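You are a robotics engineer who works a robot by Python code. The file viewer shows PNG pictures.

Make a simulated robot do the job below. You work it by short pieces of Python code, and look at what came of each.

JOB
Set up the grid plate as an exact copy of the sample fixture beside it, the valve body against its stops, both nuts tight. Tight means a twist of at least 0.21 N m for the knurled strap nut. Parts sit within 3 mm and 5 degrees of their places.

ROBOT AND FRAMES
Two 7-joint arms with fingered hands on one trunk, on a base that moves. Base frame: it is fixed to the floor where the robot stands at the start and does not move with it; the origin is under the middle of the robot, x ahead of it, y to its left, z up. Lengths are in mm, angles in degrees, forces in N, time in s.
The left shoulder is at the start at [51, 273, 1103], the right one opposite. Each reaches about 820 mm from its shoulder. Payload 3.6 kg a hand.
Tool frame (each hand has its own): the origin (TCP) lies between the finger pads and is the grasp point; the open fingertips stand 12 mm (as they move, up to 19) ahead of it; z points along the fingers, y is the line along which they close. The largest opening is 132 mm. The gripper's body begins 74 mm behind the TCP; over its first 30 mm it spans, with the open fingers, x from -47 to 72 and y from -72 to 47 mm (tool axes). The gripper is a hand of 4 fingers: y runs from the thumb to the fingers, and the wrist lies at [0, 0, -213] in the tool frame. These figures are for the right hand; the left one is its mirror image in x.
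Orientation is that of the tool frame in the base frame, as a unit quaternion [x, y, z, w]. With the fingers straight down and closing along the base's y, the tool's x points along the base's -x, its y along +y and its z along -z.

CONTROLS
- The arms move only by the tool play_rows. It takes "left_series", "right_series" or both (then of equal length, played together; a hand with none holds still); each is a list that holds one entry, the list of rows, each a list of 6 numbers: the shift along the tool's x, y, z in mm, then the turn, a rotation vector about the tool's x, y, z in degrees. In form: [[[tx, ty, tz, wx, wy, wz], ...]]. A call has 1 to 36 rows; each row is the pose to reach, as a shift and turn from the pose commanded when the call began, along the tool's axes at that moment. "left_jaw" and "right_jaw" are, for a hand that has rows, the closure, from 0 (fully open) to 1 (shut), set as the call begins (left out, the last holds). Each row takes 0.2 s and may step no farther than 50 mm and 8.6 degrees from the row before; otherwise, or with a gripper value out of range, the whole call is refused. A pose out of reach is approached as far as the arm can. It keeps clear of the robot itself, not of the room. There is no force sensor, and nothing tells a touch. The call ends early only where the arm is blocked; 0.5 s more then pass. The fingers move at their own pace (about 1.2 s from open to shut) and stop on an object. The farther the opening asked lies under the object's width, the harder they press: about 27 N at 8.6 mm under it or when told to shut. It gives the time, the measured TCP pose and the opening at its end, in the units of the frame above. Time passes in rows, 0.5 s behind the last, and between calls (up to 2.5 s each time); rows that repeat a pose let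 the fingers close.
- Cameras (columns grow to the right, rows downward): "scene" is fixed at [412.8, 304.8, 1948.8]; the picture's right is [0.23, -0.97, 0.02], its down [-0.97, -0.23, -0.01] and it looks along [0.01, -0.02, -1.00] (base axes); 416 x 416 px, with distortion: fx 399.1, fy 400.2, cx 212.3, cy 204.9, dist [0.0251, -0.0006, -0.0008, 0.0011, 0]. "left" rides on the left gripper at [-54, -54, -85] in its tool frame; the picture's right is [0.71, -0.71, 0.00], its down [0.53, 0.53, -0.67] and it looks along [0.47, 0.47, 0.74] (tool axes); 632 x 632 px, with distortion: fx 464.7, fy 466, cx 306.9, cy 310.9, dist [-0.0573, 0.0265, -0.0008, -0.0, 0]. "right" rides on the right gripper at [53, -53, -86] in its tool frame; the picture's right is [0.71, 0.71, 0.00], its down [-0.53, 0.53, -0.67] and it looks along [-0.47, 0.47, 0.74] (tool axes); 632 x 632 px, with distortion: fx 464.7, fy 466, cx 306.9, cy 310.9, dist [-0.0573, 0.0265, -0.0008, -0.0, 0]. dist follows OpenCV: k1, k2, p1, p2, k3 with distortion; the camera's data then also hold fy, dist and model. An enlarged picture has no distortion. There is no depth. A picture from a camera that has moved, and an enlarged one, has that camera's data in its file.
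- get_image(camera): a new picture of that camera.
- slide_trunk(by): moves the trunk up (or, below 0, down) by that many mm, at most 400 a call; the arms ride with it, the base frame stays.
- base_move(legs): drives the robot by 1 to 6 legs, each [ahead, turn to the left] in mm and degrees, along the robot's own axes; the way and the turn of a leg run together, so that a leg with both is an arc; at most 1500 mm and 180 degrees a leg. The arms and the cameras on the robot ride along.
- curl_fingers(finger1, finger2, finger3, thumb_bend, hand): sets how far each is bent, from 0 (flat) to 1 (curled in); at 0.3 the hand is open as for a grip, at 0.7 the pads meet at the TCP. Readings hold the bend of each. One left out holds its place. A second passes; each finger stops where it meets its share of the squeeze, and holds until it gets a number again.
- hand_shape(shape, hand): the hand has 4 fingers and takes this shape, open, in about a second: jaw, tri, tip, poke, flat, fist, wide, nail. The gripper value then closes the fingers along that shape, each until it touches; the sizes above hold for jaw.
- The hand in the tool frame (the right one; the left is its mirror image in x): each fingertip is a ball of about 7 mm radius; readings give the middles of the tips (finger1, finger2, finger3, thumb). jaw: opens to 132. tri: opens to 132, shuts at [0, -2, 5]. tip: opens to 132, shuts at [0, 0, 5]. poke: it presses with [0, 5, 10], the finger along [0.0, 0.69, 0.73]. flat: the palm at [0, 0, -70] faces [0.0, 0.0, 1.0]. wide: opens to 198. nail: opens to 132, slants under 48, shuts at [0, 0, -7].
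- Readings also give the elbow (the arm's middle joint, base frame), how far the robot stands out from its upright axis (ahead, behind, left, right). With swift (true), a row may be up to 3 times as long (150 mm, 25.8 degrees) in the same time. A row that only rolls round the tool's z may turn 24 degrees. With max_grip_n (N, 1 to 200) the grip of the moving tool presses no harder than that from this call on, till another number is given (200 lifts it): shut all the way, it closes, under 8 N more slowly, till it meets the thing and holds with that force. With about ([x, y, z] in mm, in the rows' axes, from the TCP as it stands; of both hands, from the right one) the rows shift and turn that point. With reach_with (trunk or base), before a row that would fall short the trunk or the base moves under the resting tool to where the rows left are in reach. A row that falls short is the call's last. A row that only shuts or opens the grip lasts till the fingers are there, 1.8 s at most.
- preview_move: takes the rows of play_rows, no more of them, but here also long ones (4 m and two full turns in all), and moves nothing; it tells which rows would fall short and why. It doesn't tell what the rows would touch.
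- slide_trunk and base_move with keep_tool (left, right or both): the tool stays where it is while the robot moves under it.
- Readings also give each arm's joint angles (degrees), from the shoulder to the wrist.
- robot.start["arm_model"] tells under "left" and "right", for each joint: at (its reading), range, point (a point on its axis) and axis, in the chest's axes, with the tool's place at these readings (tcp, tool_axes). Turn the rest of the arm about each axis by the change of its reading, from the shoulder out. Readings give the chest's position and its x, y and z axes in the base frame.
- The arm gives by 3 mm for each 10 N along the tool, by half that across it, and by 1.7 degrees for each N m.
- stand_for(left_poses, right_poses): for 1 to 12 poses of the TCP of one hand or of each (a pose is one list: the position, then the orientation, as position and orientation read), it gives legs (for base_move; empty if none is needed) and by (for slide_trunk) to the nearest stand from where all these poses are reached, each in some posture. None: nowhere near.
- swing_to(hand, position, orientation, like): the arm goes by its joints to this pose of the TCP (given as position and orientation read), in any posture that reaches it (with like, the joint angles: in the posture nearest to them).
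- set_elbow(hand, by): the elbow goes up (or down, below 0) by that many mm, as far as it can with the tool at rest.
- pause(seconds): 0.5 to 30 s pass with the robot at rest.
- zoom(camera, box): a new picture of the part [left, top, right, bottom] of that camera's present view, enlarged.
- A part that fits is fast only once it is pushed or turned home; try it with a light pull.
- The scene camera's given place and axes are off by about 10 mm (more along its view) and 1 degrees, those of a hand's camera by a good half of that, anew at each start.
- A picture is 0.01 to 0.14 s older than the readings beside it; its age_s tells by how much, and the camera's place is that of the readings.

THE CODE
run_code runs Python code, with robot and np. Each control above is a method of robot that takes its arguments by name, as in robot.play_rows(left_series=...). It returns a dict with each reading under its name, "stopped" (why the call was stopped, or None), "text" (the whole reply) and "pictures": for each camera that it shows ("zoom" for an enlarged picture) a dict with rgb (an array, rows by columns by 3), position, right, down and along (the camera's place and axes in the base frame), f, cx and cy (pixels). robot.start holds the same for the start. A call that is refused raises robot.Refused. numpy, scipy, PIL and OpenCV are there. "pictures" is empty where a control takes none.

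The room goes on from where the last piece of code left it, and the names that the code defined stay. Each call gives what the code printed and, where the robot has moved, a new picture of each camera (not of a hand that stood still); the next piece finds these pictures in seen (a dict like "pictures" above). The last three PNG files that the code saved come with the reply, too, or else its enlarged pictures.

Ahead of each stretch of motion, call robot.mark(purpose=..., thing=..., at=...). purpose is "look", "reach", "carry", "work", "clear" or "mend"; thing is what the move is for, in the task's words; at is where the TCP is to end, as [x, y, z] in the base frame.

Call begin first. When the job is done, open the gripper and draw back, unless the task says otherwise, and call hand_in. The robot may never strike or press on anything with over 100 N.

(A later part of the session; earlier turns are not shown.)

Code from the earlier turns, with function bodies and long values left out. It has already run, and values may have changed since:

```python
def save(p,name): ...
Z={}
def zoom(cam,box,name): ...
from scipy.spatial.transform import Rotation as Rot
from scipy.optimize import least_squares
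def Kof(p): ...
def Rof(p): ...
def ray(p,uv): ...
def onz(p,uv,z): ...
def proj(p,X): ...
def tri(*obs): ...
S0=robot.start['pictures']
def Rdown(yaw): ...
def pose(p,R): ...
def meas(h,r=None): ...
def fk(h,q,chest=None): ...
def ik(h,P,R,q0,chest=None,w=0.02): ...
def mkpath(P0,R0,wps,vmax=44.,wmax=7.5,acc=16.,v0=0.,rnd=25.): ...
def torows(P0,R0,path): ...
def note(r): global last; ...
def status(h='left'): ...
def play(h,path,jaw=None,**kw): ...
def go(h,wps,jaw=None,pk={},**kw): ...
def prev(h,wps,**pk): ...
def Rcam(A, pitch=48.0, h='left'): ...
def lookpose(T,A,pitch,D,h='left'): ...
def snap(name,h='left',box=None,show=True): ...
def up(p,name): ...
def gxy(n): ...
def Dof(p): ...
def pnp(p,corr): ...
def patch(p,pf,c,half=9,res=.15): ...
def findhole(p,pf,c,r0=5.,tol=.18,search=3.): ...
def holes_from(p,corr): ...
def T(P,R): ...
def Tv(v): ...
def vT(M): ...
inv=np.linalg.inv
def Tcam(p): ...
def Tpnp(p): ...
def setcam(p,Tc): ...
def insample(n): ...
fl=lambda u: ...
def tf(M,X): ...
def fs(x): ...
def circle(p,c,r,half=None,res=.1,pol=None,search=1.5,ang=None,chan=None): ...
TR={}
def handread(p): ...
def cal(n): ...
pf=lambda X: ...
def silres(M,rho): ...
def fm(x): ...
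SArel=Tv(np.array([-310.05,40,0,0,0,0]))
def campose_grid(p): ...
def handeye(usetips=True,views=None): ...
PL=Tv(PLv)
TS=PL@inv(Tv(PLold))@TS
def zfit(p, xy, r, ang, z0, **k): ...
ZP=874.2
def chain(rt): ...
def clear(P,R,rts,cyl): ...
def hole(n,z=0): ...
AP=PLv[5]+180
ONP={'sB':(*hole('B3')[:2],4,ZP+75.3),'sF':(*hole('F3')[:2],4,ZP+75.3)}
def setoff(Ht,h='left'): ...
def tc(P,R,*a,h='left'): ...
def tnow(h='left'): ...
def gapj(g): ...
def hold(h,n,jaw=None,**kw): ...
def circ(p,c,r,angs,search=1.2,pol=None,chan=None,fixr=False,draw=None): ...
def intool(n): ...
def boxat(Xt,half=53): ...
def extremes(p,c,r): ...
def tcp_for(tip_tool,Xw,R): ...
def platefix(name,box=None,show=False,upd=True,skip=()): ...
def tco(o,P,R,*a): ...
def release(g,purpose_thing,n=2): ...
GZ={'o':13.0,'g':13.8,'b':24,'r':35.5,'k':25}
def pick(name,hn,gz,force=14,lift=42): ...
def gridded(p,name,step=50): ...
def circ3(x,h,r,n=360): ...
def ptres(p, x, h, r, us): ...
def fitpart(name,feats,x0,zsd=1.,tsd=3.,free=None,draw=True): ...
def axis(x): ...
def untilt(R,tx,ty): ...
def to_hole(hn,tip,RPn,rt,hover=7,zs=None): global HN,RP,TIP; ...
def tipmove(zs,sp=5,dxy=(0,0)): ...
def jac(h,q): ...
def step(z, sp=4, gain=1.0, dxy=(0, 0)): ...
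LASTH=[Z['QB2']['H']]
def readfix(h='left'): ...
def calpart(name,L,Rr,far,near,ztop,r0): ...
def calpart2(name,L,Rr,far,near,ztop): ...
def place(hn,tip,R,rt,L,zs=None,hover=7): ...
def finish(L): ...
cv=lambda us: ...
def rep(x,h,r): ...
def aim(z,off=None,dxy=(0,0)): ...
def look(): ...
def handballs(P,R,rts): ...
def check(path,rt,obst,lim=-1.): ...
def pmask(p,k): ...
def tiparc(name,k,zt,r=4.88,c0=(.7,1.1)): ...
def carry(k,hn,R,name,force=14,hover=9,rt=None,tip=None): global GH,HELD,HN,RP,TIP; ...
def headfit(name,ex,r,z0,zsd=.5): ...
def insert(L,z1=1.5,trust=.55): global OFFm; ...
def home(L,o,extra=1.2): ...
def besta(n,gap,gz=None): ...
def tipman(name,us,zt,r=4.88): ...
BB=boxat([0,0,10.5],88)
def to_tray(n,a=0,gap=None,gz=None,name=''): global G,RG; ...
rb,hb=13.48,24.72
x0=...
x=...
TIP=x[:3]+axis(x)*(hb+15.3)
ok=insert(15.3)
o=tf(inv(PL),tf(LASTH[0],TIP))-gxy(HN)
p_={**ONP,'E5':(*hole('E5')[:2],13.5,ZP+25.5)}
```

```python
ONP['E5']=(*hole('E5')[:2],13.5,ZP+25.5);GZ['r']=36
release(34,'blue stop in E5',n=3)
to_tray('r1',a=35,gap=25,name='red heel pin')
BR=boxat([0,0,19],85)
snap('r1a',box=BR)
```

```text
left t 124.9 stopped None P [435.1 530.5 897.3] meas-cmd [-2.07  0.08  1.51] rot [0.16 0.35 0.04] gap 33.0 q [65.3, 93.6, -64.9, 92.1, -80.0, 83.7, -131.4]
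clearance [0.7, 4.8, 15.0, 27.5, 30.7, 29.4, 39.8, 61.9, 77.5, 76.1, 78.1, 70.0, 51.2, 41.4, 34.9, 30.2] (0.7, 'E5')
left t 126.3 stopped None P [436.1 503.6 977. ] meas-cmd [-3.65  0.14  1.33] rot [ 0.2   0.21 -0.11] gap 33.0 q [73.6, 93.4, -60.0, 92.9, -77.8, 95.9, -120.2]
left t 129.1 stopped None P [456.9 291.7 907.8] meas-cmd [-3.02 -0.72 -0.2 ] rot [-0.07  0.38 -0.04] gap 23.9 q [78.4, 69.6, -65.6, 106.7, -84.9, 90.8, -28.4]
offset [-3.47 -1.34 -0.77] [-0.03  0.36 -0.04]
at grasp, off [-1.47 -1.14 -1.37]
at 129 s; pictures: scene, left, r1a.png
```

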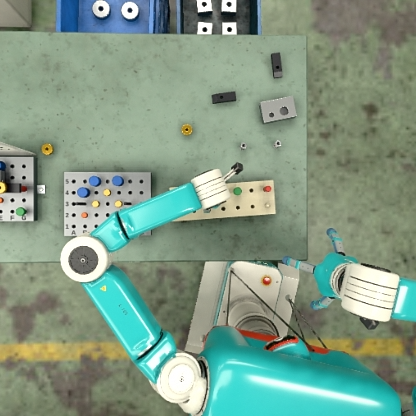

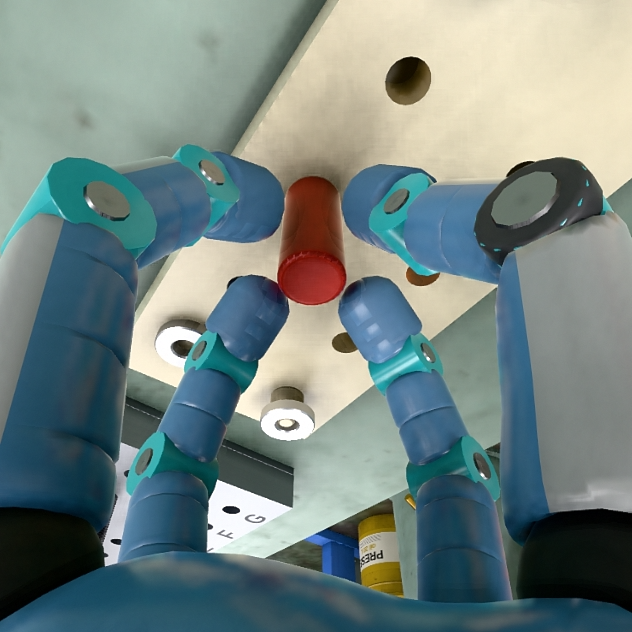

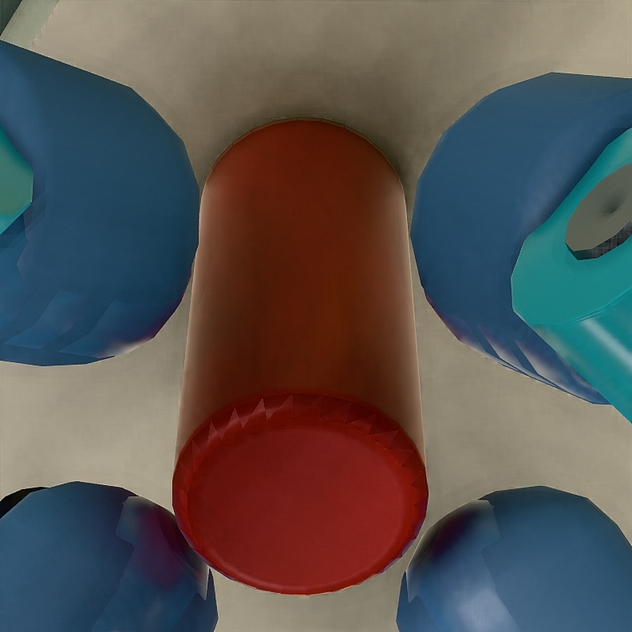

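```python
carry('r','A3',Rcam(AP+90),'red heel pin',hover=9)
snap('r1b',box=BR)
```

```text
left t 130.3 stopped None P [456.9 291.8 908. ] meas-cmd [-3.02 -0.62  0.  ] rot [-0.07  0.38 -0.04] gap 12.2 q [78.4, 69.6, -65.6, 106.7, -84.9, 90.7, -28.4]
clearance [34.8, 40.4, 50.0, 65.6, 78.1, 72.2, 72.4, 43.5, 9.7, 8.7, 35.4, 11.1, 10.2, 17.4, 11.2, 6.8, 6.8] (6.8, 'sB')
left t 134.1 stopped None P [351.2 634.7 934.3] meas-cmd [-1.07 -0.15  2.27] rot [ 0.05  0.26 -0.12] gap 12.1 q [61.0, 110.7, -68.3, 89.2, -70.7, 80.9, -37.9]
PA3 ['A4', 'C4', 'D3'] rms 0.64 vs read [-0.77 -1.21  0.56 -0.09 -0.04 -0.02] sd [0.06 0.16 0.16]
offset [-0.1   0.14  1.47] [ 0.14  0.25 -0.07]
finger centre -0.5500000000000007 0.6500000000000004 grip height 34.626509596504434
at 134 s; pictures: scene, left, r1b.png
```

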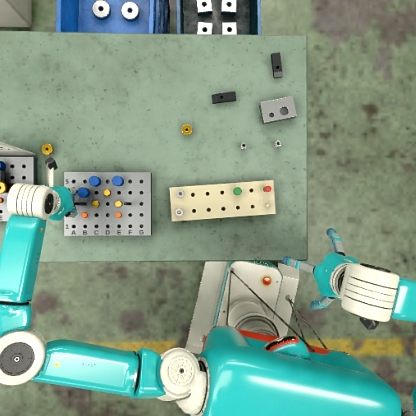

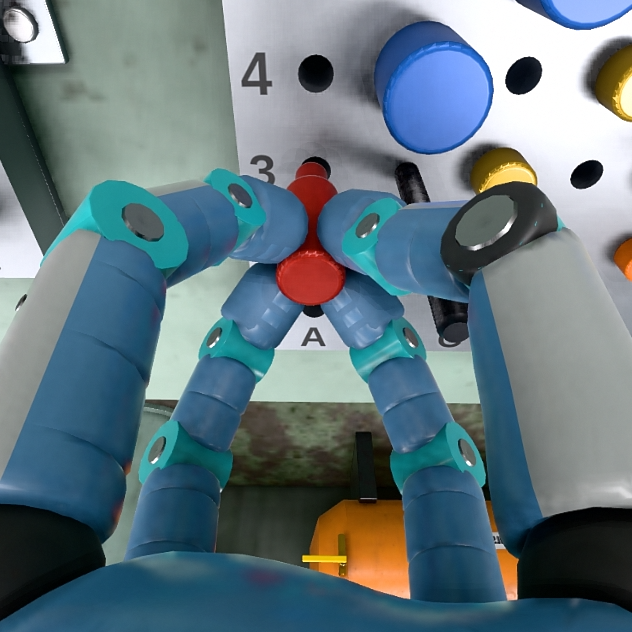

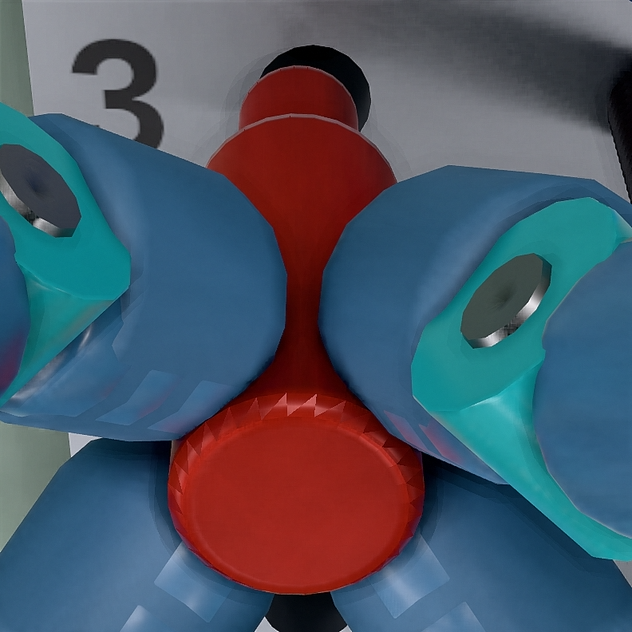

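```python
p=intool('r1a');tb=[(172.5,495),(429,495),(300,595.5)];bb=[(225,148),(262,125),(305,117),(350,126),(385,155),(203,185),(404,190)]
s=least_squares(lambda y:np.r_[ptres(p,np.r_[y[:3],0,0],0,y[3],tb),ptres(p,np.r_[y[:3],0,0],y[4],y[3]+.05,bb),(y[2]+y[4]-GH-.2)/.05],[0,0,-2,8,36]);print(s.x,s.fun);rr_,hr_=s.x[3:];zb=s.x[2]
Fr=[(0,rr_,[(168,495),(425,495),(296,595.5)]),(hr_,rr_+.05,[(225,143),(262,119),(300,114),(340,121),(378,148),(207,166),(397,183)]),(hr_+15.5,4.88,[(250,89),(270,71),(298,65),(325,71),(347,89),(241,108),(356,108)])]
x=fitpart('r1b',Fr,[0,0,zb-.3,0,0],zsd=.4,free=(2,))
x=fitpart('r1b',Fr,[0,0,zb-.3,0,0],zsd=.4)
TIP=x[:3]+axis(x)*(hr_+15.5);print(TIP,'tip off hole',tf(inv(PL),tf(LASTH[0],TIP))-gxy(HN),'axis',PL[:3,:3].T@LASTH[0][:3,:3]@axis(x))
```

```text
[-0.3   1.07 -1.    7.95 35.82] [-1.3   1.03  0.08  1.   -0.32 -0.2   0.69 -1.5   1.02 -0.42 -0.  ]
r1b pose [-0.5   1.12 -1.16 -0.04 -0.5  51.    4.93] rms 0.5 sd [0.23 0.24 0.31 0.27 0.27 0.37 0.08]
r1b pose [-0.61  1.01 -1.27 -0.18 -0.37] rms 0.54 sd [0.17 0.17 0.26 0.15 0.15]
[-0.94  1.17 50.05] tip off hole [-1.    2.5   9.25] axis [-0.01  0.   -1.  ]
at 134 s; pictures: none, as the robot has not moved
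```

```python
ok=insert(15.4,trust=.6)
o=tf(inv(PL),tf(LASTH[0],TIP))-gxy(HN)
if ok and o[2]<-14.3:
    ONP['A3']=(*hole('A3')[:2],8,ZP+37)
    release(23,'red heel pin in A3',n=3)
    snap('r1c',box=BR)
    to_tray('r2',a=45,gap=25,name='second red heel pin')
    snap('r2a',box=BR)
```

```text
left t 134.9 stopped None P [348.7 634.2 926.2] meas-cmd [-1.97  0.89  1.7 ] rot [ 0.05  0.26 -0.12] gap 12.1 q [60.2, 110.9, -68.9, 90.0, -70.6, 79.3, -37.7]
QA3 ['A4', 'C4'] rms 0.05 vs read [-0.88 -1.12  0.93 -0.01 -0.03 -0.11] sd [0.09 0.12 0.14]
   tip off hole [-0.7   0.22  1.53] offset [-0.69  0.91  1.27]
left t 135.6 stopped None P [349.7 633.8 922.3] meas-cmd [-0.94  0.85  1.63] rot [0.05 0.26 0.04] gap 12.1 q [59.9, 110.7, -69.1, 90.2, -70.7, 78.8, -37.5]
QA3 ['A1', 'A4', 'C4'] rms 0.05 vs read [ 0.15 -1.01 -0.08 -0.01 -0.01 -0.04] sd [0.05 0.04 0.05]
   tip off hole [ 0.03  0.6  -2.07] offset [-0.14  0.61  1.5 ]
left t 136.5 stopped None P [348.4 634.3 909.8] meas-cmd [-2.24  1.35  3.66] rot [ 0.11  0.16 -0.12] gap 12.1 q [58.7, 110.4, -69.9, 90.8, -70.8, 76.4, -37.3]
QA3 ['A1', 'A4', 'C4'] rms 0.18 vs read [-0.52 -1.1   0.1  -0.08 -0.08 -0.08] sd [0.04 0.03 0.05]
   tip off hole [  0.27  -0.11 -14.8 ] offset [-0.87  0.13  3.3 ]
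left t 137.9 stopped None P [348.  634.7 907.8] meas-cmd [-2.64  1.75  1.66] rot [ 0.05  0.26 -0.12] gap 22.9 q [58.6, 110.4, -70.0, 90.9, -70.8, 76.3, -37.3]
clearance [-0.1, 6.5, 4.8, 14.7, 19.6, 13.1, 12.7, 21.9, 52.7, 75.4, 79.9, 62.5, 61.3, 60.8, 62.0, 53.7, 42.3, 35.9, 31.4] (-0.1, 'B4')
left t 142.9 stopped None P [505.2 140.2 909.7] meas-cmd [-2.2   0.33  1.7 ] rot [-0.29  0.23  0.11] gap 22.9 q [88.4, 43.4, -70.1, 88.4, -87.0, 92.2, -9.2]
offset [-2.62  0.53  1.92] [-0.28  0.18  0.13]
at grasp, off [-0.62  0.73  1.32]
at 143 s; pictures: scene, left, r1c.png, r2a.png
```

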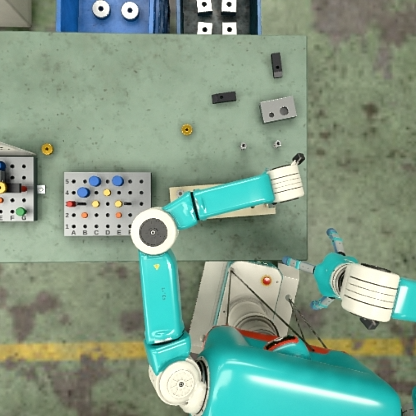

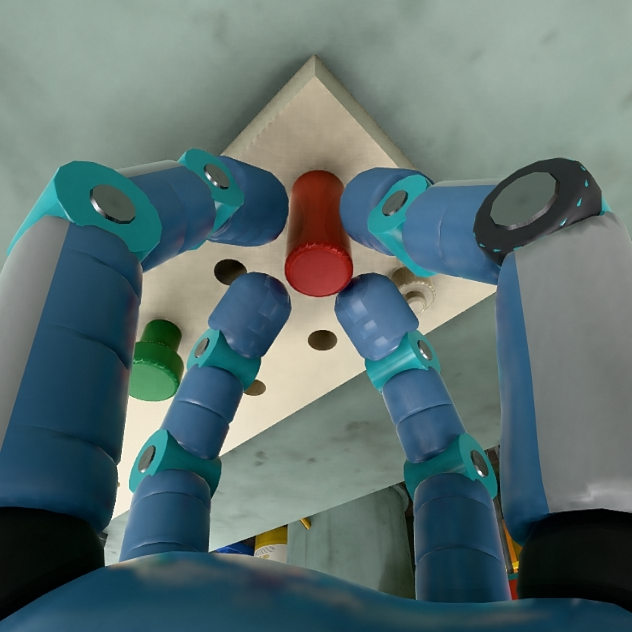

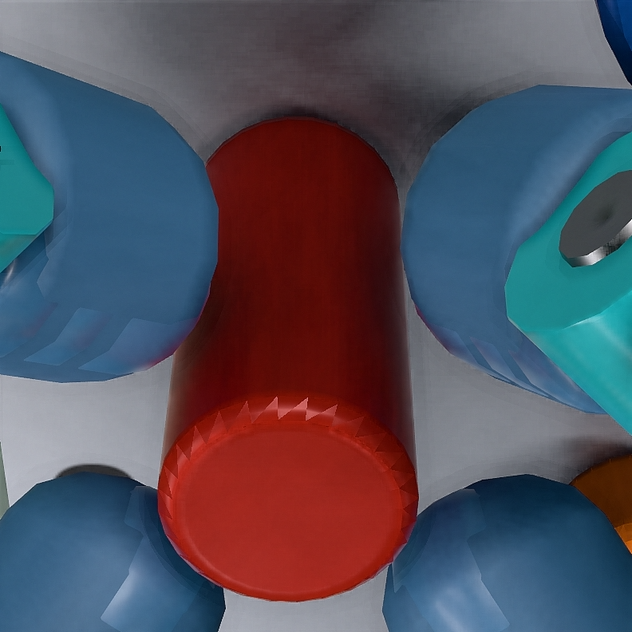

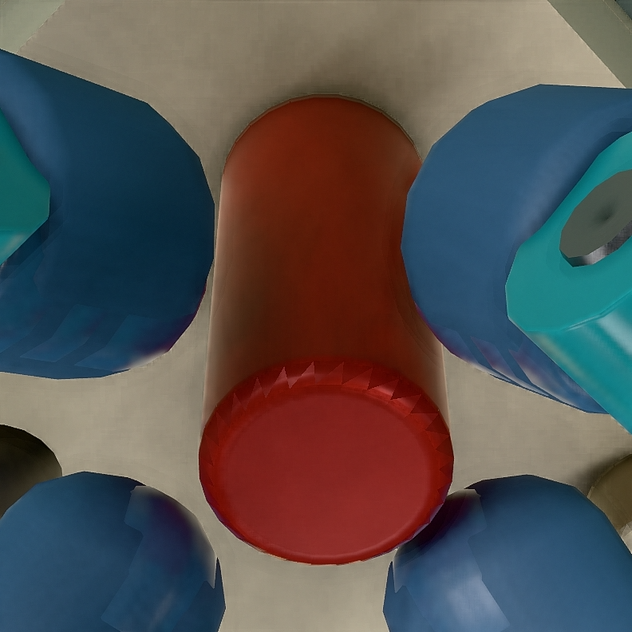

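```python
carry('r','G3',Rcam(AP+90),'red heel pin',hover=9)
snap('r2b',box=BR)
```

```text
left t 144.1 stopped None P [505.2 139.8 909.4] meas-cmd [-2.2  -0.07  1.4 ] rot [-0.18  0.25  0.11] gap 12.2 q [88.4, 43.3, -70.1, 88.3, -87.0, 92.1, -9.1]
clearance [35.3, 41.1, 50.6, 63.4, 65.9, 54.7, 55.1, 63.6, 85.1, 76.7, 77.0, 47.6, 26.0, 19.2, 14.6, 8.0, 8.0] (8.0, 'sF')
left t 148.0 stopped None P [389.4 459.8 935.2] meas-cmd [-4.03  0.18  0.48] rot [-0.11  0.3  -0.02] gap 11.7 q [74.3, 100.0, -68.6, 111.3, -76.3, 84.9, -3.0]
PG3 ['D3', 'E4', 'F4', 'G4'] rms 0.76 vs read [-1.43 -1.33  0.38 -0.    0.05  0.05] sd [0.13 0.06 0.14]
offset [-2.09  0.04  0.82] [-0.05  0.33 -0.08]
finger centre -0.2999999999999998 0.6500000000000004 grip height 37.32053291484442
at 148 s; pictures: scene, left, r2b.png
```

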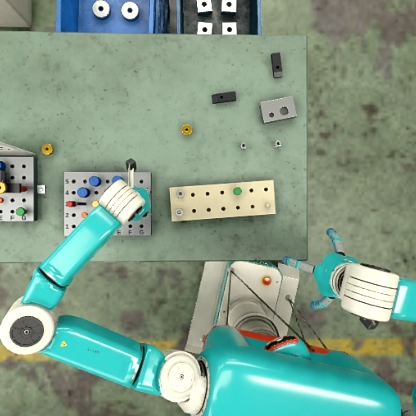

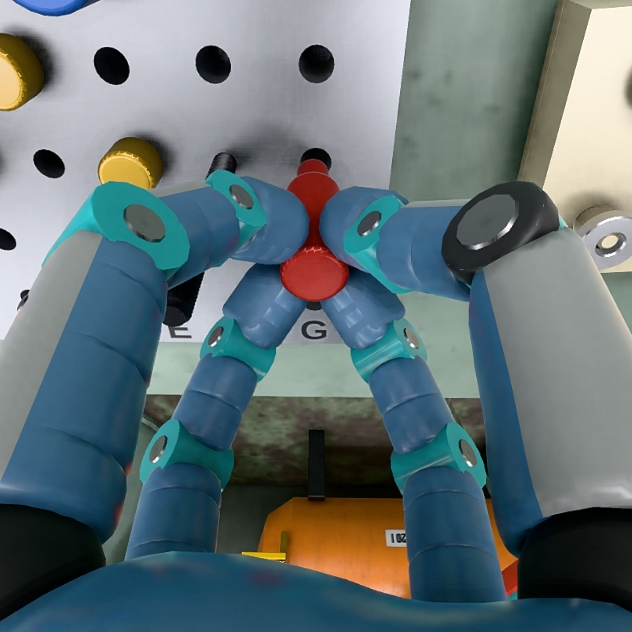

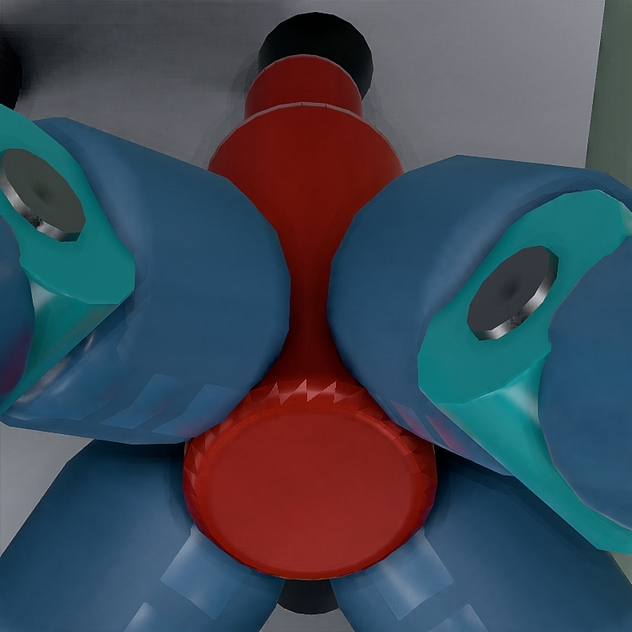

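```python
c0=headfit('r2a',[199,454,565],rr_,GH-hr_,zsd=.6)
Fr=[(0,rr_,[(182,480),(437,480),(310,580)]),(hr_,rr_+.05,[(228,135),(262,110),(304,102.5),(345,109),(380,132),(209,165),(403,170)]),(hr_+15.2,4.93,[(254,78),(275,60),(303,54),(330,60),(352,79),(245,100),(361,100)])]
x=fitpart('r2b',Fr,[0,0,c0[2]-.2,0,0],zsd=.4)
TIP=x[:3]+axis(x)*(hr_+15.4);print(TIP,'tip off hole',tf(inv(PL),tf(LASTH[0],TIP))-gxy(HN),'axis',PL[:3,:3].T@LASTH[0][:3,:3]@axis(x))
Z['behind']=Z['PG3']
ok=insert(15.2,trust=.6)
o=tf(inv(PL),tf(LASTH[0],TIP))-gxy(HN)
if ok and o[2]<-14.2:
    ONP['G3']=(*hole('G3')[:2],8,ZP+37)
    release(23,'red heel pin in G3',n=3)
    to_tray('k1',a=60,gap=31,gz=25,name='green knob')
    BK=boxat([0,0,14],80)
    snap('k1a',box=BK)
```

```text
head [ 0.42 -0.56  1.33] [ 0.3  -0.3  -0.04 -0.28]
r2b pose [ 0.2   0.69  0.64 -0.09 -1.17] rms 0.58 sd [0.17 0.17 0.27 0.15 0.16]
[-0.85  0.77 51.85] tip off hole [-0.87  0.64  9.49] axis [-0.02  0.01 -1.  ]
left t 148.9 stopped None P [392.1 459.6 929. ] meas-cmd [-0.71  1.    2.3 ] rot [-0.01  0.36 -0.02] gap 11.8 q [73.5, 99.5, -68.9, 111.4, -77.0, 84.0, -2.8]
QG3 ['D3', 'E4', 'F4', 'G4'] rms 0.54 vs read [ 0.05 -1.19  0.78 -0.01 -0.02  0.01] sd [0.1  0.04 0.12]
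   tip off hole [-0.03  1.65  1.6 ] offset [-0.3   0.39  0.95]
left t 149.8 stopped None P [390.  458.7 923.7] meas-cmd [-2.01  0.31  0.9 ] rot [-0.11  0.3  -0.02] gap 11.7 q [73.0, 99.6, -69.1, 111.8, -77.3, 83.2, -2.6]
QG3 ['E4', 'F4', 'G1', 'G4'] rms 0.8 vs read [-0.28 -0.83  0.48  0.18 -0.03 -0.02] sd [0.05 0.08 0.08]
   tip off hole [ 0.03  0.4  -2.43] offset [-0.94  0.34  0.81]
left t 150.7 stopped None P [389.8 458.9 911.1] meas-cmd [-2.21  0.51  2.27] rot [-0.05  0.2  -0.02] gap 11.8 q [71.5, 99.2, -69.7, 112.0, -78.4, 81.4, -2.4]
QG3 ['E4', 'F2', 'F4', 'G1'] rms 0.69 vs read [-0.69 -1.61 -0.45  0.09 -0.04 -0.02] sd [0.03 0.05 0.08]
   tip off hole [  0.01   0.56 -15.16] offset [-0.78  0.29  2.05]
left t 152.2 stopped None P [389.9 459.7 910.3] meas-cmd [-2.11  1.31  1.47] rot [-0.11  0.3  -0.02] gap 22.6 q [71.5, 99.2, -69.7, 112.2, -78.4, 81.3, -2.3]
clearance [5.8, 8.7, 11.6, 31.7, 60.5, 70.5, 72.9, 90.2, 112.2, 115.2, 108.6, 104.8, 101.4] (5.8, 'G3')
left t 153.5 stopped None P [410.7 407.5 974.4] meas-cmd [-0.71  0.42  0.98] rot [ 0.05 -0.02  0.25] gap 22.6 q [79.5, 92.0, -63.4, 110.2, -75.1, 93.4, 0.8]
left t 155.7 stopped None P [480.7 215.6 896.8] meas-cmd [-2.88 -0.6  -0.2 ] rot [0.09 0.07 0.02] gap 30.0 q [83.7, 56.9, -70.0, 100.3, -86.7, 90.0, 3.6]
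offset [-2.85  0.1   0.36] [ 0.09 -0.02  0.02]
at grasp, off [-0.85  0.3  -0.24]
at 156 s; pictures: scene, left, k1a.png
```

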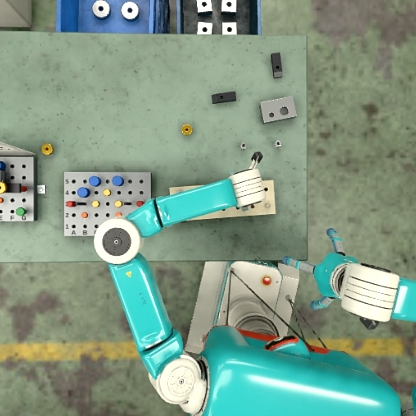

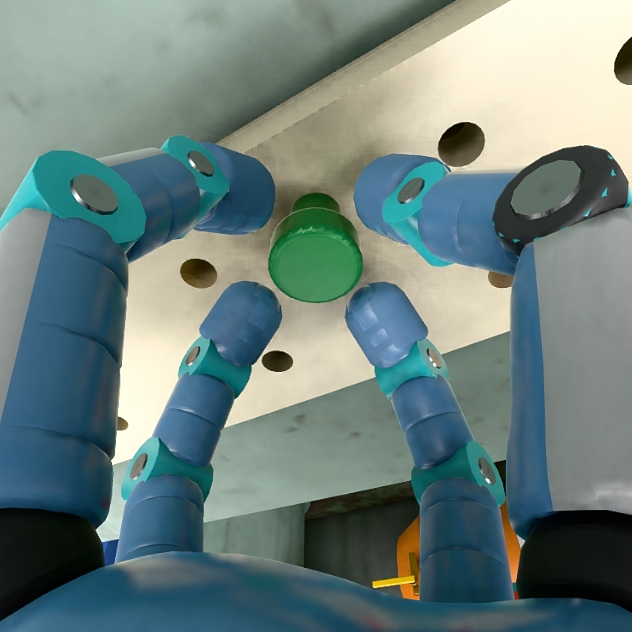

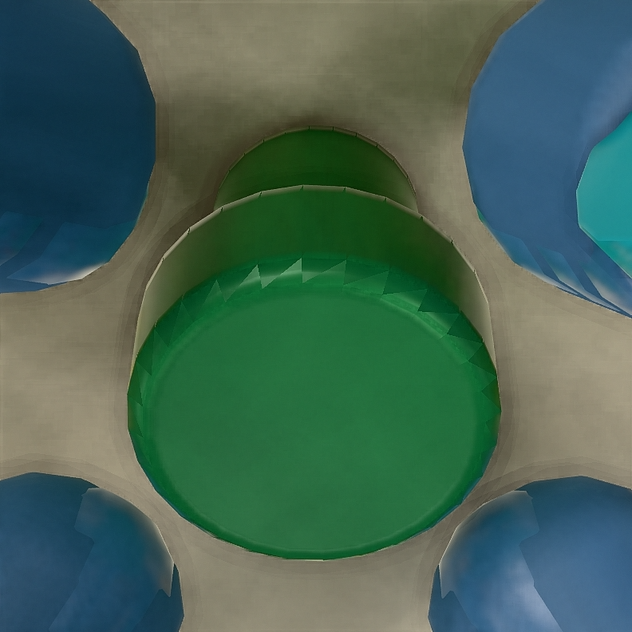

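```python
carry('k','G1',Rcam(AP+84),'green knob',hover=9)
snap('k1b',box=BK)
```

```text
left t 157.0 stopped None P [480.7 215.7 897.2] meas-cmd [-2.88 -0.5   0.2 ] rot [0.09 0.07 0.02] gap 17.9 q [83.7, 56.9, -70.0, 100.3, -86.7, 90.0, 3.5]
clearance [103.7, 108.7, 115.5, 127.7, 131.8, 102.2, 77.4, 70.2, 71.1, 64.3, 55.5, 40.8, 27.1, 16.7, 12.0] (12.0, 'sF')
left t 160.7 stopped None P [333.6 444.9 922.1] meas-cmd [-1.41 -0.86 -0.06] rot [ 0.    0.1  -0.06] gap 18.1 q [68.7, 109.0, -66.0, 125.0, -75.5, 79.4, -4.9]
PG1 ['F2', 'G2'] rms 0.01 vs read [-0.29 -0.58  0.32  0.01  0.    0.01] sd [0.1  0.09 0.13]
offset [-1.27 -0.78  0.16] [-0.01  0.06 -0.06]
finger centre 0.6000000000000005 -0.09999999999999964 grip height 24.7594143405546
at 161 s; pictures: scene, left, k1b.png
```

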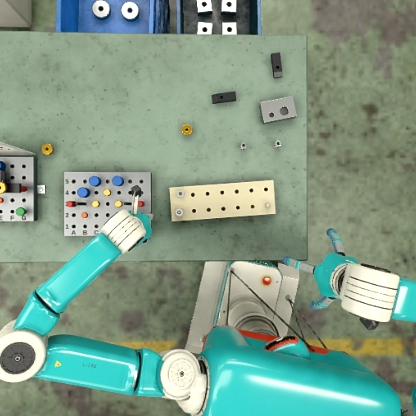

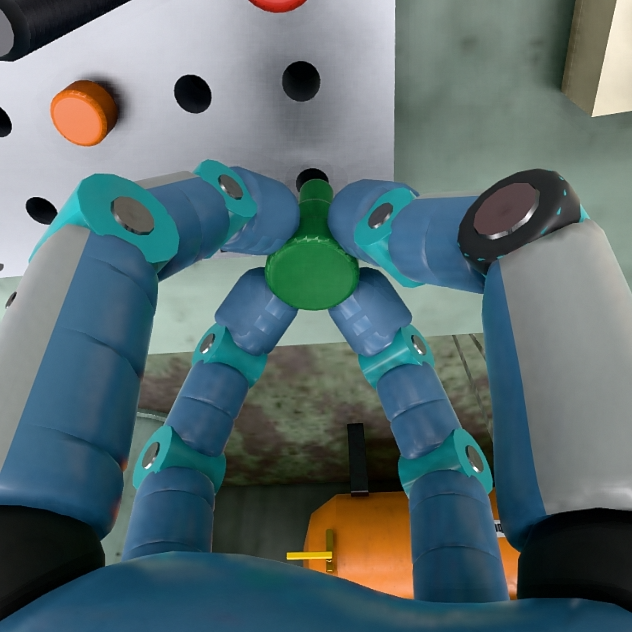

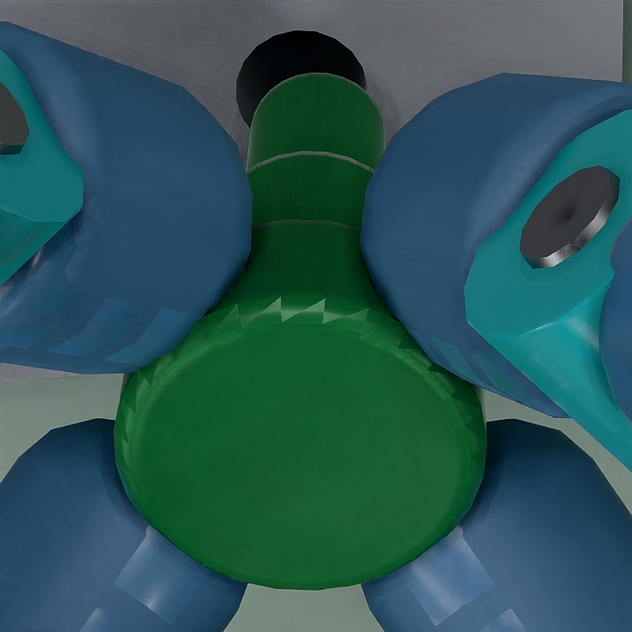

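```python
p=intool('k1a');tb=[(127,410),(501,410),(315,560)];hl=[(215,210),(260,191),(303,185),(346,187),(385,198),(420,215),(454,240)];bb=[(228,172),(262,140),(315,126),(365,137),(400,165)]
s=least_squares(lambda y:np.r_[ptres(p,np.r_[y[:3],0,0],0,y[3],tb),ptres(p,np.r_[y[:3],0,0],y[6],y[3]+.05,hl),ptres(p,np.r_[y[:3],0,0],y[4],y[5],bb),(y[2]+y[4]-GH)/.05,(y[5]-7)/.1],[0,0,1,11,23,7,9]);print(s.x,s.fun);y=s.x
Fk=[(0,y[3],[(114,445),(488,445),(300,590)]),(y[6],y[3]+.05,[(252,225),(298,219),(345,223)]),(y[4],y[5],[(250,168),(280,155),(308,151),(340,157),(368,171)]),(y[4]+15.2,4.93,[(260,103),(285,79),(317,72),(350,81),(373,103),(252,125),(383,125)])]
x=fitpart('k1b',Fk,[0,0,y[2]-.2,0,0],zsd=.4,free=(3,))
x=fitpart('k1b',Fk,[0,0,y[2]-.2,0,0],zsd=.4)
TIP=x[:3]+axis(x)*(y[4]+15.4);print(TIP,'tip off hole',tf(inv(PL),tf(LASTH[0],TIP))-gxy(HN),'axis',PL[:3,:3].T@LASTH[0][:3,:3]@axis(x))
```

```text
[-0.57 -0.47  1.95 11.   22.82  6.95  7.86] [ 0.44 -0.44 -0.    0.44  1.08  0.19  0.12 -1.09 -1.27  0.53 -1.43 -0.49  0.21  0.58  0.79  0.02 -0.51]
k1b pose [ 0.01  1.28  0.88  1.71  0.29 38.02  4.87] rms 0.88 sd [0.1  0.11 0.21 0.17 0.16 0.25 0.06]
k1b pose [0.02 1.28 0.91 1.63 0.37] rms 0.94 sd [0.1  0.1  0.21 0.12 0.11]
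[ 0.26  0.19 39.11] tip off hole [1.42 1.04 9.01] axis [ 0.03  0.02 -1.  ]
at 161 s; pictures: none, as the robot has not moved
```

```python
ok=insert(15.2,trust=.6)
snap('k1c',box=BK)
```

```text
left t 161.5 stopped None P [331.2 445.4 914.9] meas-cmd [-2.6  -1.16  0.55] rot [ 0.    0.1  -0.06] gap 18.1 q [67.7, 109.0, -66.6, 125.3, -76.3, 78.1, -4.8]
QG1 ['F2', 'G2'] rms 0.09 vs read [-0.56 -0.88 -0.48  0.02  0.    0.11] sd [0.09 0.07 0.12]
   tip off hole [0.5  0.46 1.42] offset [-0.81 -0.78  0.38]
left t 162.3 stopped None P [330.6 447.4 911. ] meas-cmd [-2.92  0.65  0.37] rot [ 0.    0.1  -0.06] gap 18.2 q [67.3, 108.9, -66.9, 125.4, -76.7, 77.6, -4.8]
QG1 ['F2', 'G2'] rms 0.06 vs read [-0.29 -1.7  -0.37  0.02  0.    0.06] sd [0.08 0.07 0.12]
   tip off hole [-0.18  0.24 -2.26] offset [-0.92 -0.37  0.42]
left t 163.4 stopped None P [332.7 447.1 898.8] meas-cmd [-0.82  0.35  2.31] rot [-0.05  0.2  -0.06] gap 17.9 q [65.8, 108.2, -67.7, 125.6, -78.3, 75.7, -4.4]
too few holes ['F2']
   tip off hole [ -0.56   0.7  -15.11] offset [-0.48  0.13  1.71]
at 163 s; pictures: scene, left, k1c.png
```

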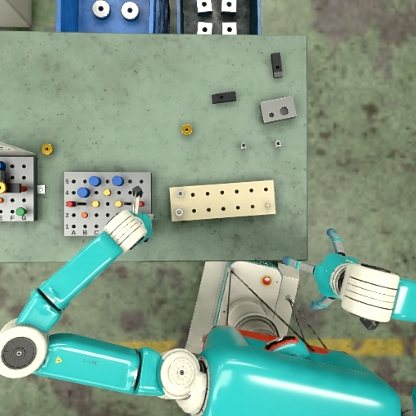

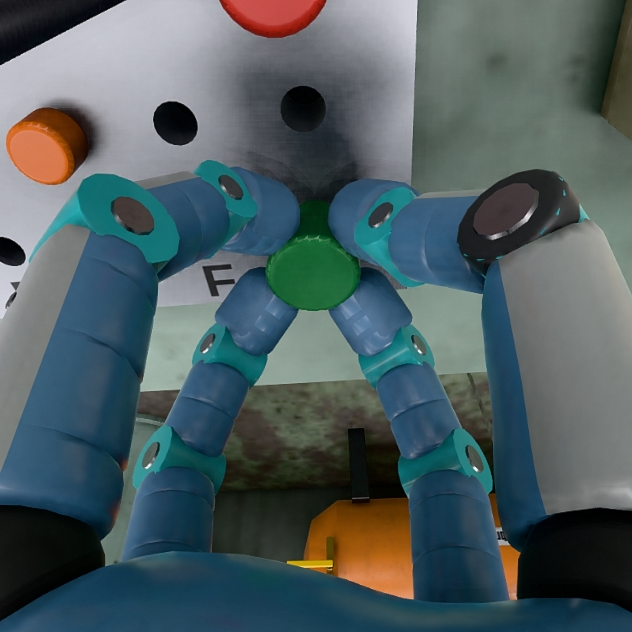

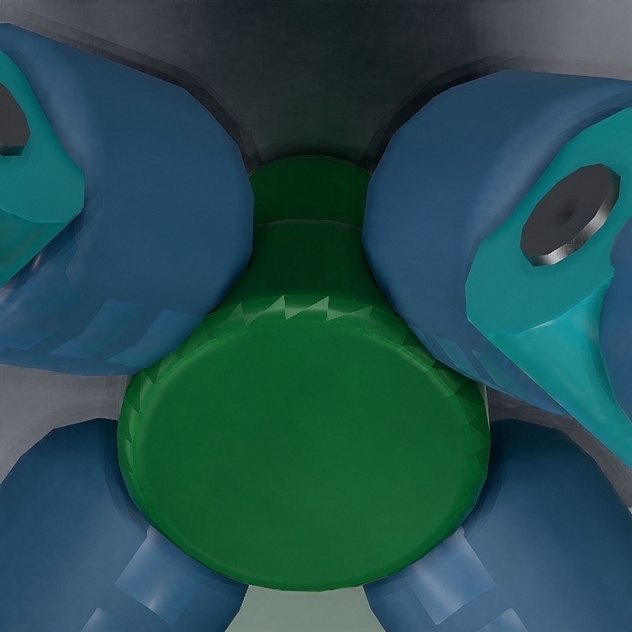

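```python
ONP['G1']=(*hole('G1')[:2],11,ZP+24)
for n,bx in [('sB',[245,75,315,145]),('sS1',[190,62,260,132]),('sS2',[243,32,313,102]),('sSp',[226,112,296,182]),('sN1',[152,95,222,165]),('sN2',[12,114,82,184])]:
    snap(n,'scene',box=bx,show=False)
save(np.vstack([np.hstack([Z[n]['rgb'] for n in r]) for r in (('sB','sS1','sS2'),('sSp','sN1','sN2'))]),'loose.png')
S=np.array([51,273])
for az in(0,50):
    for d in(560,590,610,630,660,700):
        P=np.r_[S+d*np.array([np.cos(np.radians(az)),np.sin(np.radians(az))]),865]
        r=robot.stand_for(left_poses=[pose(P,Rcam(150))]);print(az,d,r['text'].replace('\n',' '))
```

```text
0 560 legs: [[75.0, 0.0]] by: 0.0
0 590 legs: [[0.0, -30.0]] by: 0.0
0 610 legs: [[0.0, -30.0]] by: 0.0
0 630 legs: [[0.0, 45.0], [106.1, 0.0], [0.0, -60.0]] by: 0.0
0 660 legs: [[0.0, 63.4], [167.7, 0.0], [0.0, -93.4]] by: 0.0
0 700 legs: [[0.0, -45.0], [212.1, 0.0], [0.0, 15.0]] by: 0.0
50 560 legs: [[0.0, 45.0], [106.1, 0.0], [0.0, -45.0]] by: 0.0
50 590 legs: [[0.0, 45.0], [106.1, 0.0], [0.0, -45.0]] by: 0.0
50 610 legs: [[0.0, 63.4], [167.7, 0.0], [0.0, -63.4]] by: 0.0
50 630 legs: [[0.0, 63.4], [167.7, 0.0], [0.0, -63.4]] by: 0.0
50 660 legs: [[0.0, 71.6], [237.2, 0.0], [0.0, -71.6]] by: 0.0
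50 700 legs: [[0.0, 71.6], [237.2, 0.0], [0.0, -71.6]] by: 0.0
at 163 s; pictures: scene, loose.png
```

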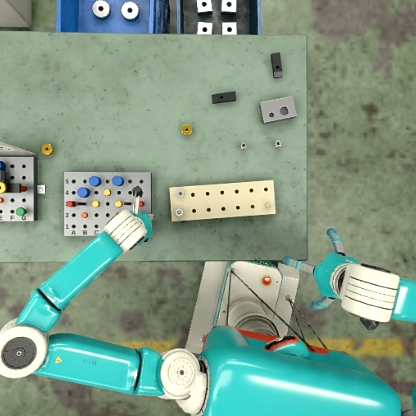

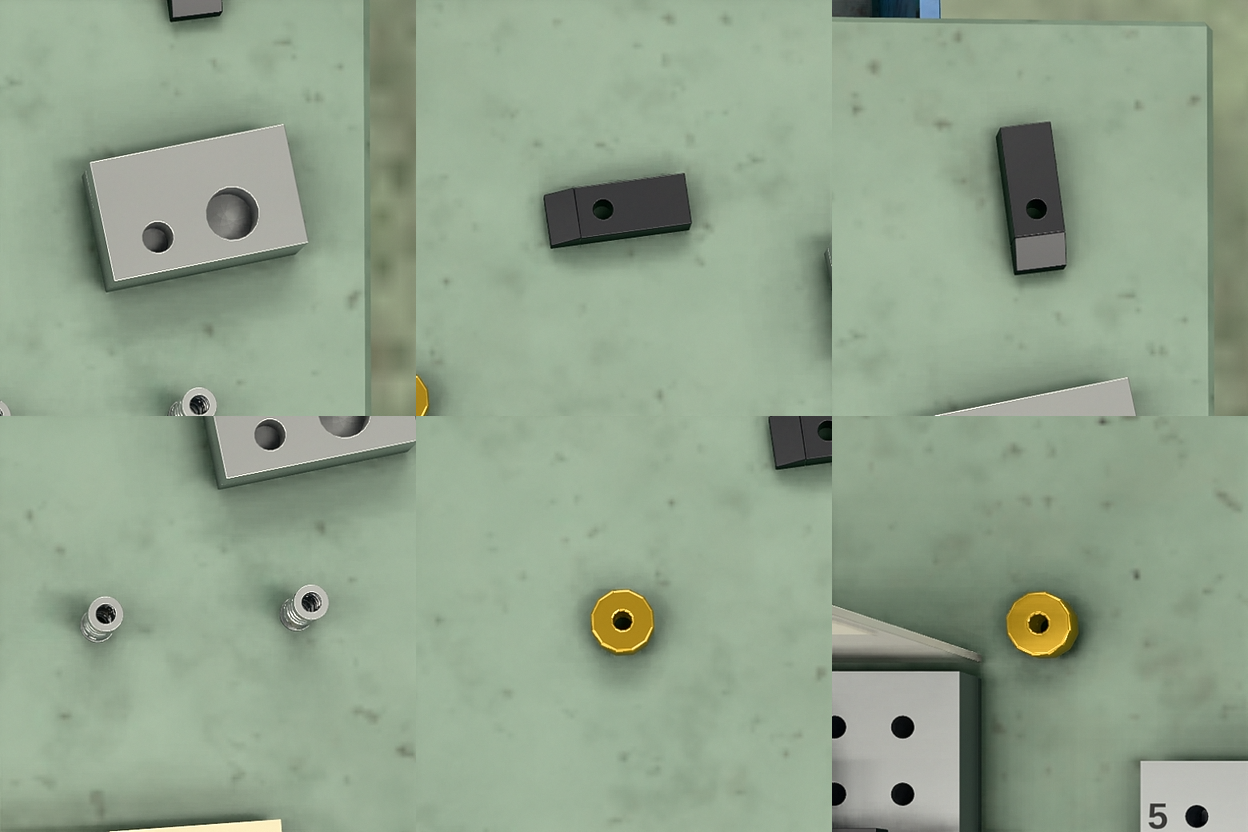

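```python
sc_=lambda n:setcam(Z[n],TS)
C3_=PL@SArel@inv(Tpnp(Z['L3']));e3=setcam(Z['L3e'],C3_)
print('nut2 top',*tri((sc_('sN2'),(1038.5-832,623.5-416)),(e3,fl((341,264)))))
C1_=PL@inv(Tpnp(Z['L1']));l1=setcam(Z['L1'],C1_)
print('nut2 top L1',*tri((sc_('sN2'),(1038.5-832,623.5-416)),(l1,(81,344))))
o,v=ray(l1,(314,357));X=tf(PL@SArel,[112,-85,0]);print('sample corner top',onz(l1,(314,378),ZP),tf(inv(PL@SArel),onz(l1,(314,378),ZP)))
X=onz(l1,(314,378),ZP);t=((X[:2]-o[:2])@v[:2])/(v[:2]@v[:2]);print('bottom',o+t*v)
ZB=849.2
body=np.array([onz(sc_('sB'),u,ZB+25) for u in [(90.5,162),(283.5,124.5),(307.5,242),(114.5,280)]]);print(body,[np.linalg.norm(body[i]-body[i-1]).round(1) for i in range(4)])
bigb=onz(sc_('sB'),(232,213),ZB+25);smb=onz(sc_('sB'),(157.5,237),ZB+25);print(bigb,smb)
st1=[onz(sc_('sS1'),(u[0]-416,u[1]),ZB+12) for u in [(602.5,209),(684.5,173.5),(691,223),(575.5,187.5),(581.5,238)]];print(np.array(st1))
st2=[onz(sc_('sS2'),(u[0]-832,u[1]),ZB+12) for u in [(1036.5,208.5),(1000,127),(1050.5,122),(1014,236),(1064.5,231.5)]];print(np.array(st2))
for n,pic,u,z in [('sp1','sSp',(105.5,614-416),ZB+40),('sp2','sSp',(311.5,602-416),ZB+40),('n1','sN1',(622.5-416,621-416),ZB+14),('n2','sN2',(1038.5-832,623.5-416),ZB+14)]:
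    TR[n]=onz(sc_(pic),u,z);print(n,TR[n])
print('table corner',onz(setcam(S0['scene'],TS),(307,261),ZB))
for d in(560,575,590,605):
    P=np.r_[S+d*np.array([1,0]),900];print(d,end=' ');prev('left',[tc(tnow()[0]+[0,0,80],tnow()[1]),tc(P,Rcam(150))])
```

```text
nut2 top [476.24 740.54 864.69] [0.3, 0.3]
nut2 top L1 [476.29 741.23 862.38] [0.2, 0.2]
sample corner top [280.94 726.4  874.2 ] [115.43 -85.76   0.  ]
bottom [280.95 726.4  851.13]
[[731.77 208.3  874.2 ]
 [769.56 125.54 874.2 ]
 [719.45 102.56 874.2 ]
 [681.59 185.34 874.2 ]] [np.float64(55.2), np.float64(91.0), np.float64(55.1), np.float64(91.0)]
[724.27 139.54 874.2 ] [705.46 170.51 874.2 ]
[[724.11 314.37 861.2 ]
 [749.13 281.12 861.2 ]
 [727.46 272.99 861.2 ]
 [730.87 328.79 861.2 ]
 [708.73 320.79 861.2 ]]
[[840.54 182.68 861.2 ]
 [873.41 207.78 861.2 ]
 [881.33 185.39 861.2 ]
 [825.58 190.01 861.2 ]
 [833.23 167.56 861.2 ]]
sp1 [605.01 226.6  889.2 ]
sp2 [631.99 136.75 889.2 ]
n1 [615.48 386.57 863.2 ]
n2 [476.4  740.81 863.2 ]
table corner [338.87 -21.57 849.2 ]
560 12 rows; every row is in reach
left fingertips at the last pose, as now bent (base frame): [[624.0, 278.0, 895.0], [607.0, 288.0, 896.0], [596.0, 270.0, 896.0], [614.0, 260.0, 895.0]]
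575 12 rows; every row is in reach
left fingertips at the last pose, as now bent (base frame): [[639.0, 278.0, 895.0], [622.0, 288.0, 896.0], [611.0, 270.0, 896.0], [629.0, 260.0, 895.0]]
590 13 rows; every row is in reach
left fingertips at the last pose, as now bent (base frame): [[654.0, 277.0, 895.0], [637.0, 288.0, 896.0], [626.0, 270.0, 896.0], [644.0, 260.0, 895.0]]
605 13 rows; every row is in reach
left fingertips at the last pose, as now bent (base frame): [[669.0, 277.0, 895.0], [652.0, 288.0, 896.0], [641.0, 270.0, 896.0], [659.0, 260.0, 895.0]]
at 163 s; pictures: scene
```

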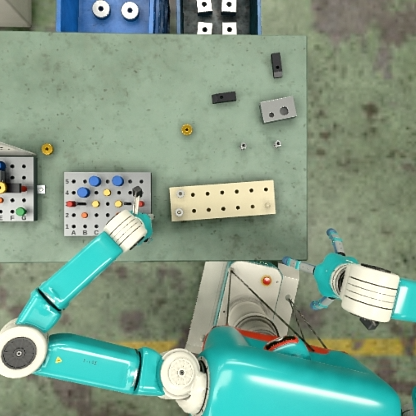

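```python
def chest_at(th,dz=0,xy=(0,0)):
    Rz=Rot.from_euler('z',th,degrees=True).as_matrix();return Rz@np.array([14,0,1072+dz])+np.r_[xy,0],Rz@np.array(robot.start['chest axes']).T
def lean(R,az,deg):
    # tip the fingers toward azimuth az by deg
    return Rot.from_rotvec(np.radians(deg)*np.array([np.sin(np.radians(az)),-np.cos(np.radians(az)),0]))*R
q0=np.array([85,90,-75,100,-78,85,-40.])
tests={'sp1':(np.r_[TR['sp1'][:2],888],Rcam(165)),'sp2':(np.r_[TR['sp2'][:2],888],Rcam(165)),'B3hi':(hole('B3',130),Rcam(193)),'B3lo':(hole('B3',38),Rcam(193)),'F3hi':(hole('F3',130),Rcam(193)),'F3lo':(hole('F3',38),Rcam(193)),
'body':(np.array([725.6,155.4,872]),Rcam(69.4)),'bodyhi':(np.array([690,200,980]),Rcam(90)),'bodypl':(tf(PL,[0,19,34]),Rcam(238)),'st1':(np.array([728,305,863]),Rcam(245)),'st2':(np.array([852,187,863]),lean(Rcam(155),20,25)),
'w1':(np.r_[TR['w1'][:2],890],Rcam(170)),'w2':(np.r_[TR['w2'][:2],880],Rcam(170)),'n1':(np.r_[TR['n1'][:2],864],Rcam(193)),'n2':(np.r_[TR['n2'][:2],864],lean(Rcam(193),56,6))}
for th in(-32,-20):
    print('turn',th)
    for n,(P,R) in tests.items():
        q_,e,er=ik('left',P,R,q0,chest_at(th));print('  ',n,q_.round(0),round(e,1),round(er,1))
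```

```text
turn -32
   sp1 [ 77. 102. -82. 105. -77.  76. -10.] 0.0 0.0
   sp2 [ 80.  86. -80.  96. -80.  80.  -2.] 0.0 0.0
   B3hi [ -66.  147.  -93.   95.   64.   87. -141.] 2.9 0.4
   B3lo [  21.  147. -106.  101.  -11.   45.  -89.] 0.1 0.0
   F3hi [106. 147. -89. 107. -78. 115. -18.] 53.4 6.4
   F3lo [ 28. 147. -90. 115. -37.  44. -51.] 36.3 3.7
   body [  77.   74.  -77.   66.  -81.   83. -116.] 0.0 0.0
   bodyhi [ 85.  87. -74.  76. -77.  95. -95.] 0.0 0.0
   bodypl [  1. 147. -90. 107.   4.  41. -48.] 8.7 0.9
   st1 [ 74.  88. -85.  62. -72.  78.  40.] 0.0 0.0
   st2 [ 79.  64. -84.  44. -96.  65. -37.] 0.0 0.0
   w1 [ 66. 147. -90. 142. -77.  61. -18.] 7.3 0.9
   w2 [ 76. 141. -97. 133. -79.  66. -19.] 0.0 0.0
   n1 [ 70. 113. -91.  92. -70.  68. -10.] 0.0 0.0
   n2 [  42.  112. -134.   44.    5.   61.  -96.] 0.1 0.0
turn -20
   sp1 [ 82.  79. -79.  92. -80.  82. -11.] 0.0 0.0
   sp2 [ 86.  64. -80.  80. -81.  84.  -7.] 0.0 0.0
   B3hi [ 84. 145. -88.  98. -70.  92. -42.] 0.0 0.0
   B3lo [  80.  144. -102.  102.  -71.   74.  -42.] 0.0 0.0
   F3hi [ 83. 141. -80. 116. -67.  91. -18.] 0.0 0.0
   F3lo [ 78. 140. -93. 121. -73.  72. -18.] 0.0 0.0
   body [  86.   47.  -79.   38.  -83.   87. -127.] 0.0 0.0
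   bodyhi [  93.   63.  -76.   57.  -81.   97. -101.] 0.0 0.0
   bodypl [ 73. 139. -96. 109. -69.  70.  14.] 0.0 0.0
   st1 [ 81.  61. -82.  38. -78.  84.  33.] 0.0 0.0
   st2 [ 86.  34. -87.  11. -90.  62. -53.] 18.3 2.2
   w1 [ 77. 126. -87. 138. -80.  70.  -8.] 0.0 0.0
   w2 [ 76. 118. -86. 127. -80.  70. -12.] 0.0 0.0
   n1 [ 74.  92. -83.  82. -76.  76.  -8.] 0.0 0.0
   n2 [  52.  108. -101.   46.  -40.   65.  -73.] 0.0 0.0
at 163 s; pictures: none, as the robot has not moved
```

```python
tests['n2']=(np.r_[TR['n2'][:2],864],Rcam(193));tests['st2']=(np.array([845,185,863]),lean(Rcam(155),0,8))
for th,xy in((-10,(75,-7)),(-45,(5,20))):
    print('stand',th,xy)
    for n,(P,R) in tests.items():
        if th==-45 and n!='st2':continue
        q_,e,er=ik('left',P,R,q0,chest_at(th,0,xy));print('  ',n,q_.round(0),round(e,1),round(er,1))
snap('R3','right',box=[210,0,420,210])
p=snap('sF','scene',box=[255,235,325,305])
```

```text
stand -10 (75, -7)
   sp1 [ 85.  72. -79. 100. -82.  82.  -4.] 0.0 0.0
   sp2 [ 90.  56. -80.  88. -82.  84.   0.] 0.0 0.0
   B3hi [ 84. 142. -85. 105. -69.  92. -41.] 0.0 0.0
   B3lo [ 79. 140. -98. 110. -72.  73. -41.] 0.0 0.0
   F3hi [ 85. 137. -76. 123. -66.  91. -17.] 0.0 0.0
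   F3lo [ 78. 136. -90. 129. -75.  73. -16.] 0.0 0.0
   body [  88.   44.  -79.   56.  -84.   86. -116.] 0.0 0.0
   bodyhi [ 95.  58. -75.  70. -80.  96. -92.] 0.0 0.0
   bodypl [ 74. 136. -92. 117. -72.  71.  16.] 0.0 0.0
   st1 [ 84.  60. -83.  58. -79.  82.  44.] 0.0 0.0
   st2 [ 90.  27. -86.  11. -79.  76. -58.] 27.1 3.6
   w1 [ 44. 122. -50. 144. -77.  64.  -5.] 0.1 0.0
   w2 [ 77. 112. -83. 135. -82.  71.  -7.] 0.0 0.0
   n1 [ 77.  87. -81.  92. -80.  77.  -1.] 0.0 0.0
   n2 [ 57. 104. -91.  50. -52.  73. -70.] 0.0 0.0
stand -45 (5, 20)
   st2 [ 70.  82. -79.  45. -76.  74. -47.] 0.0 0.0
at 163 s; pictures: R3.png, sF.png
```

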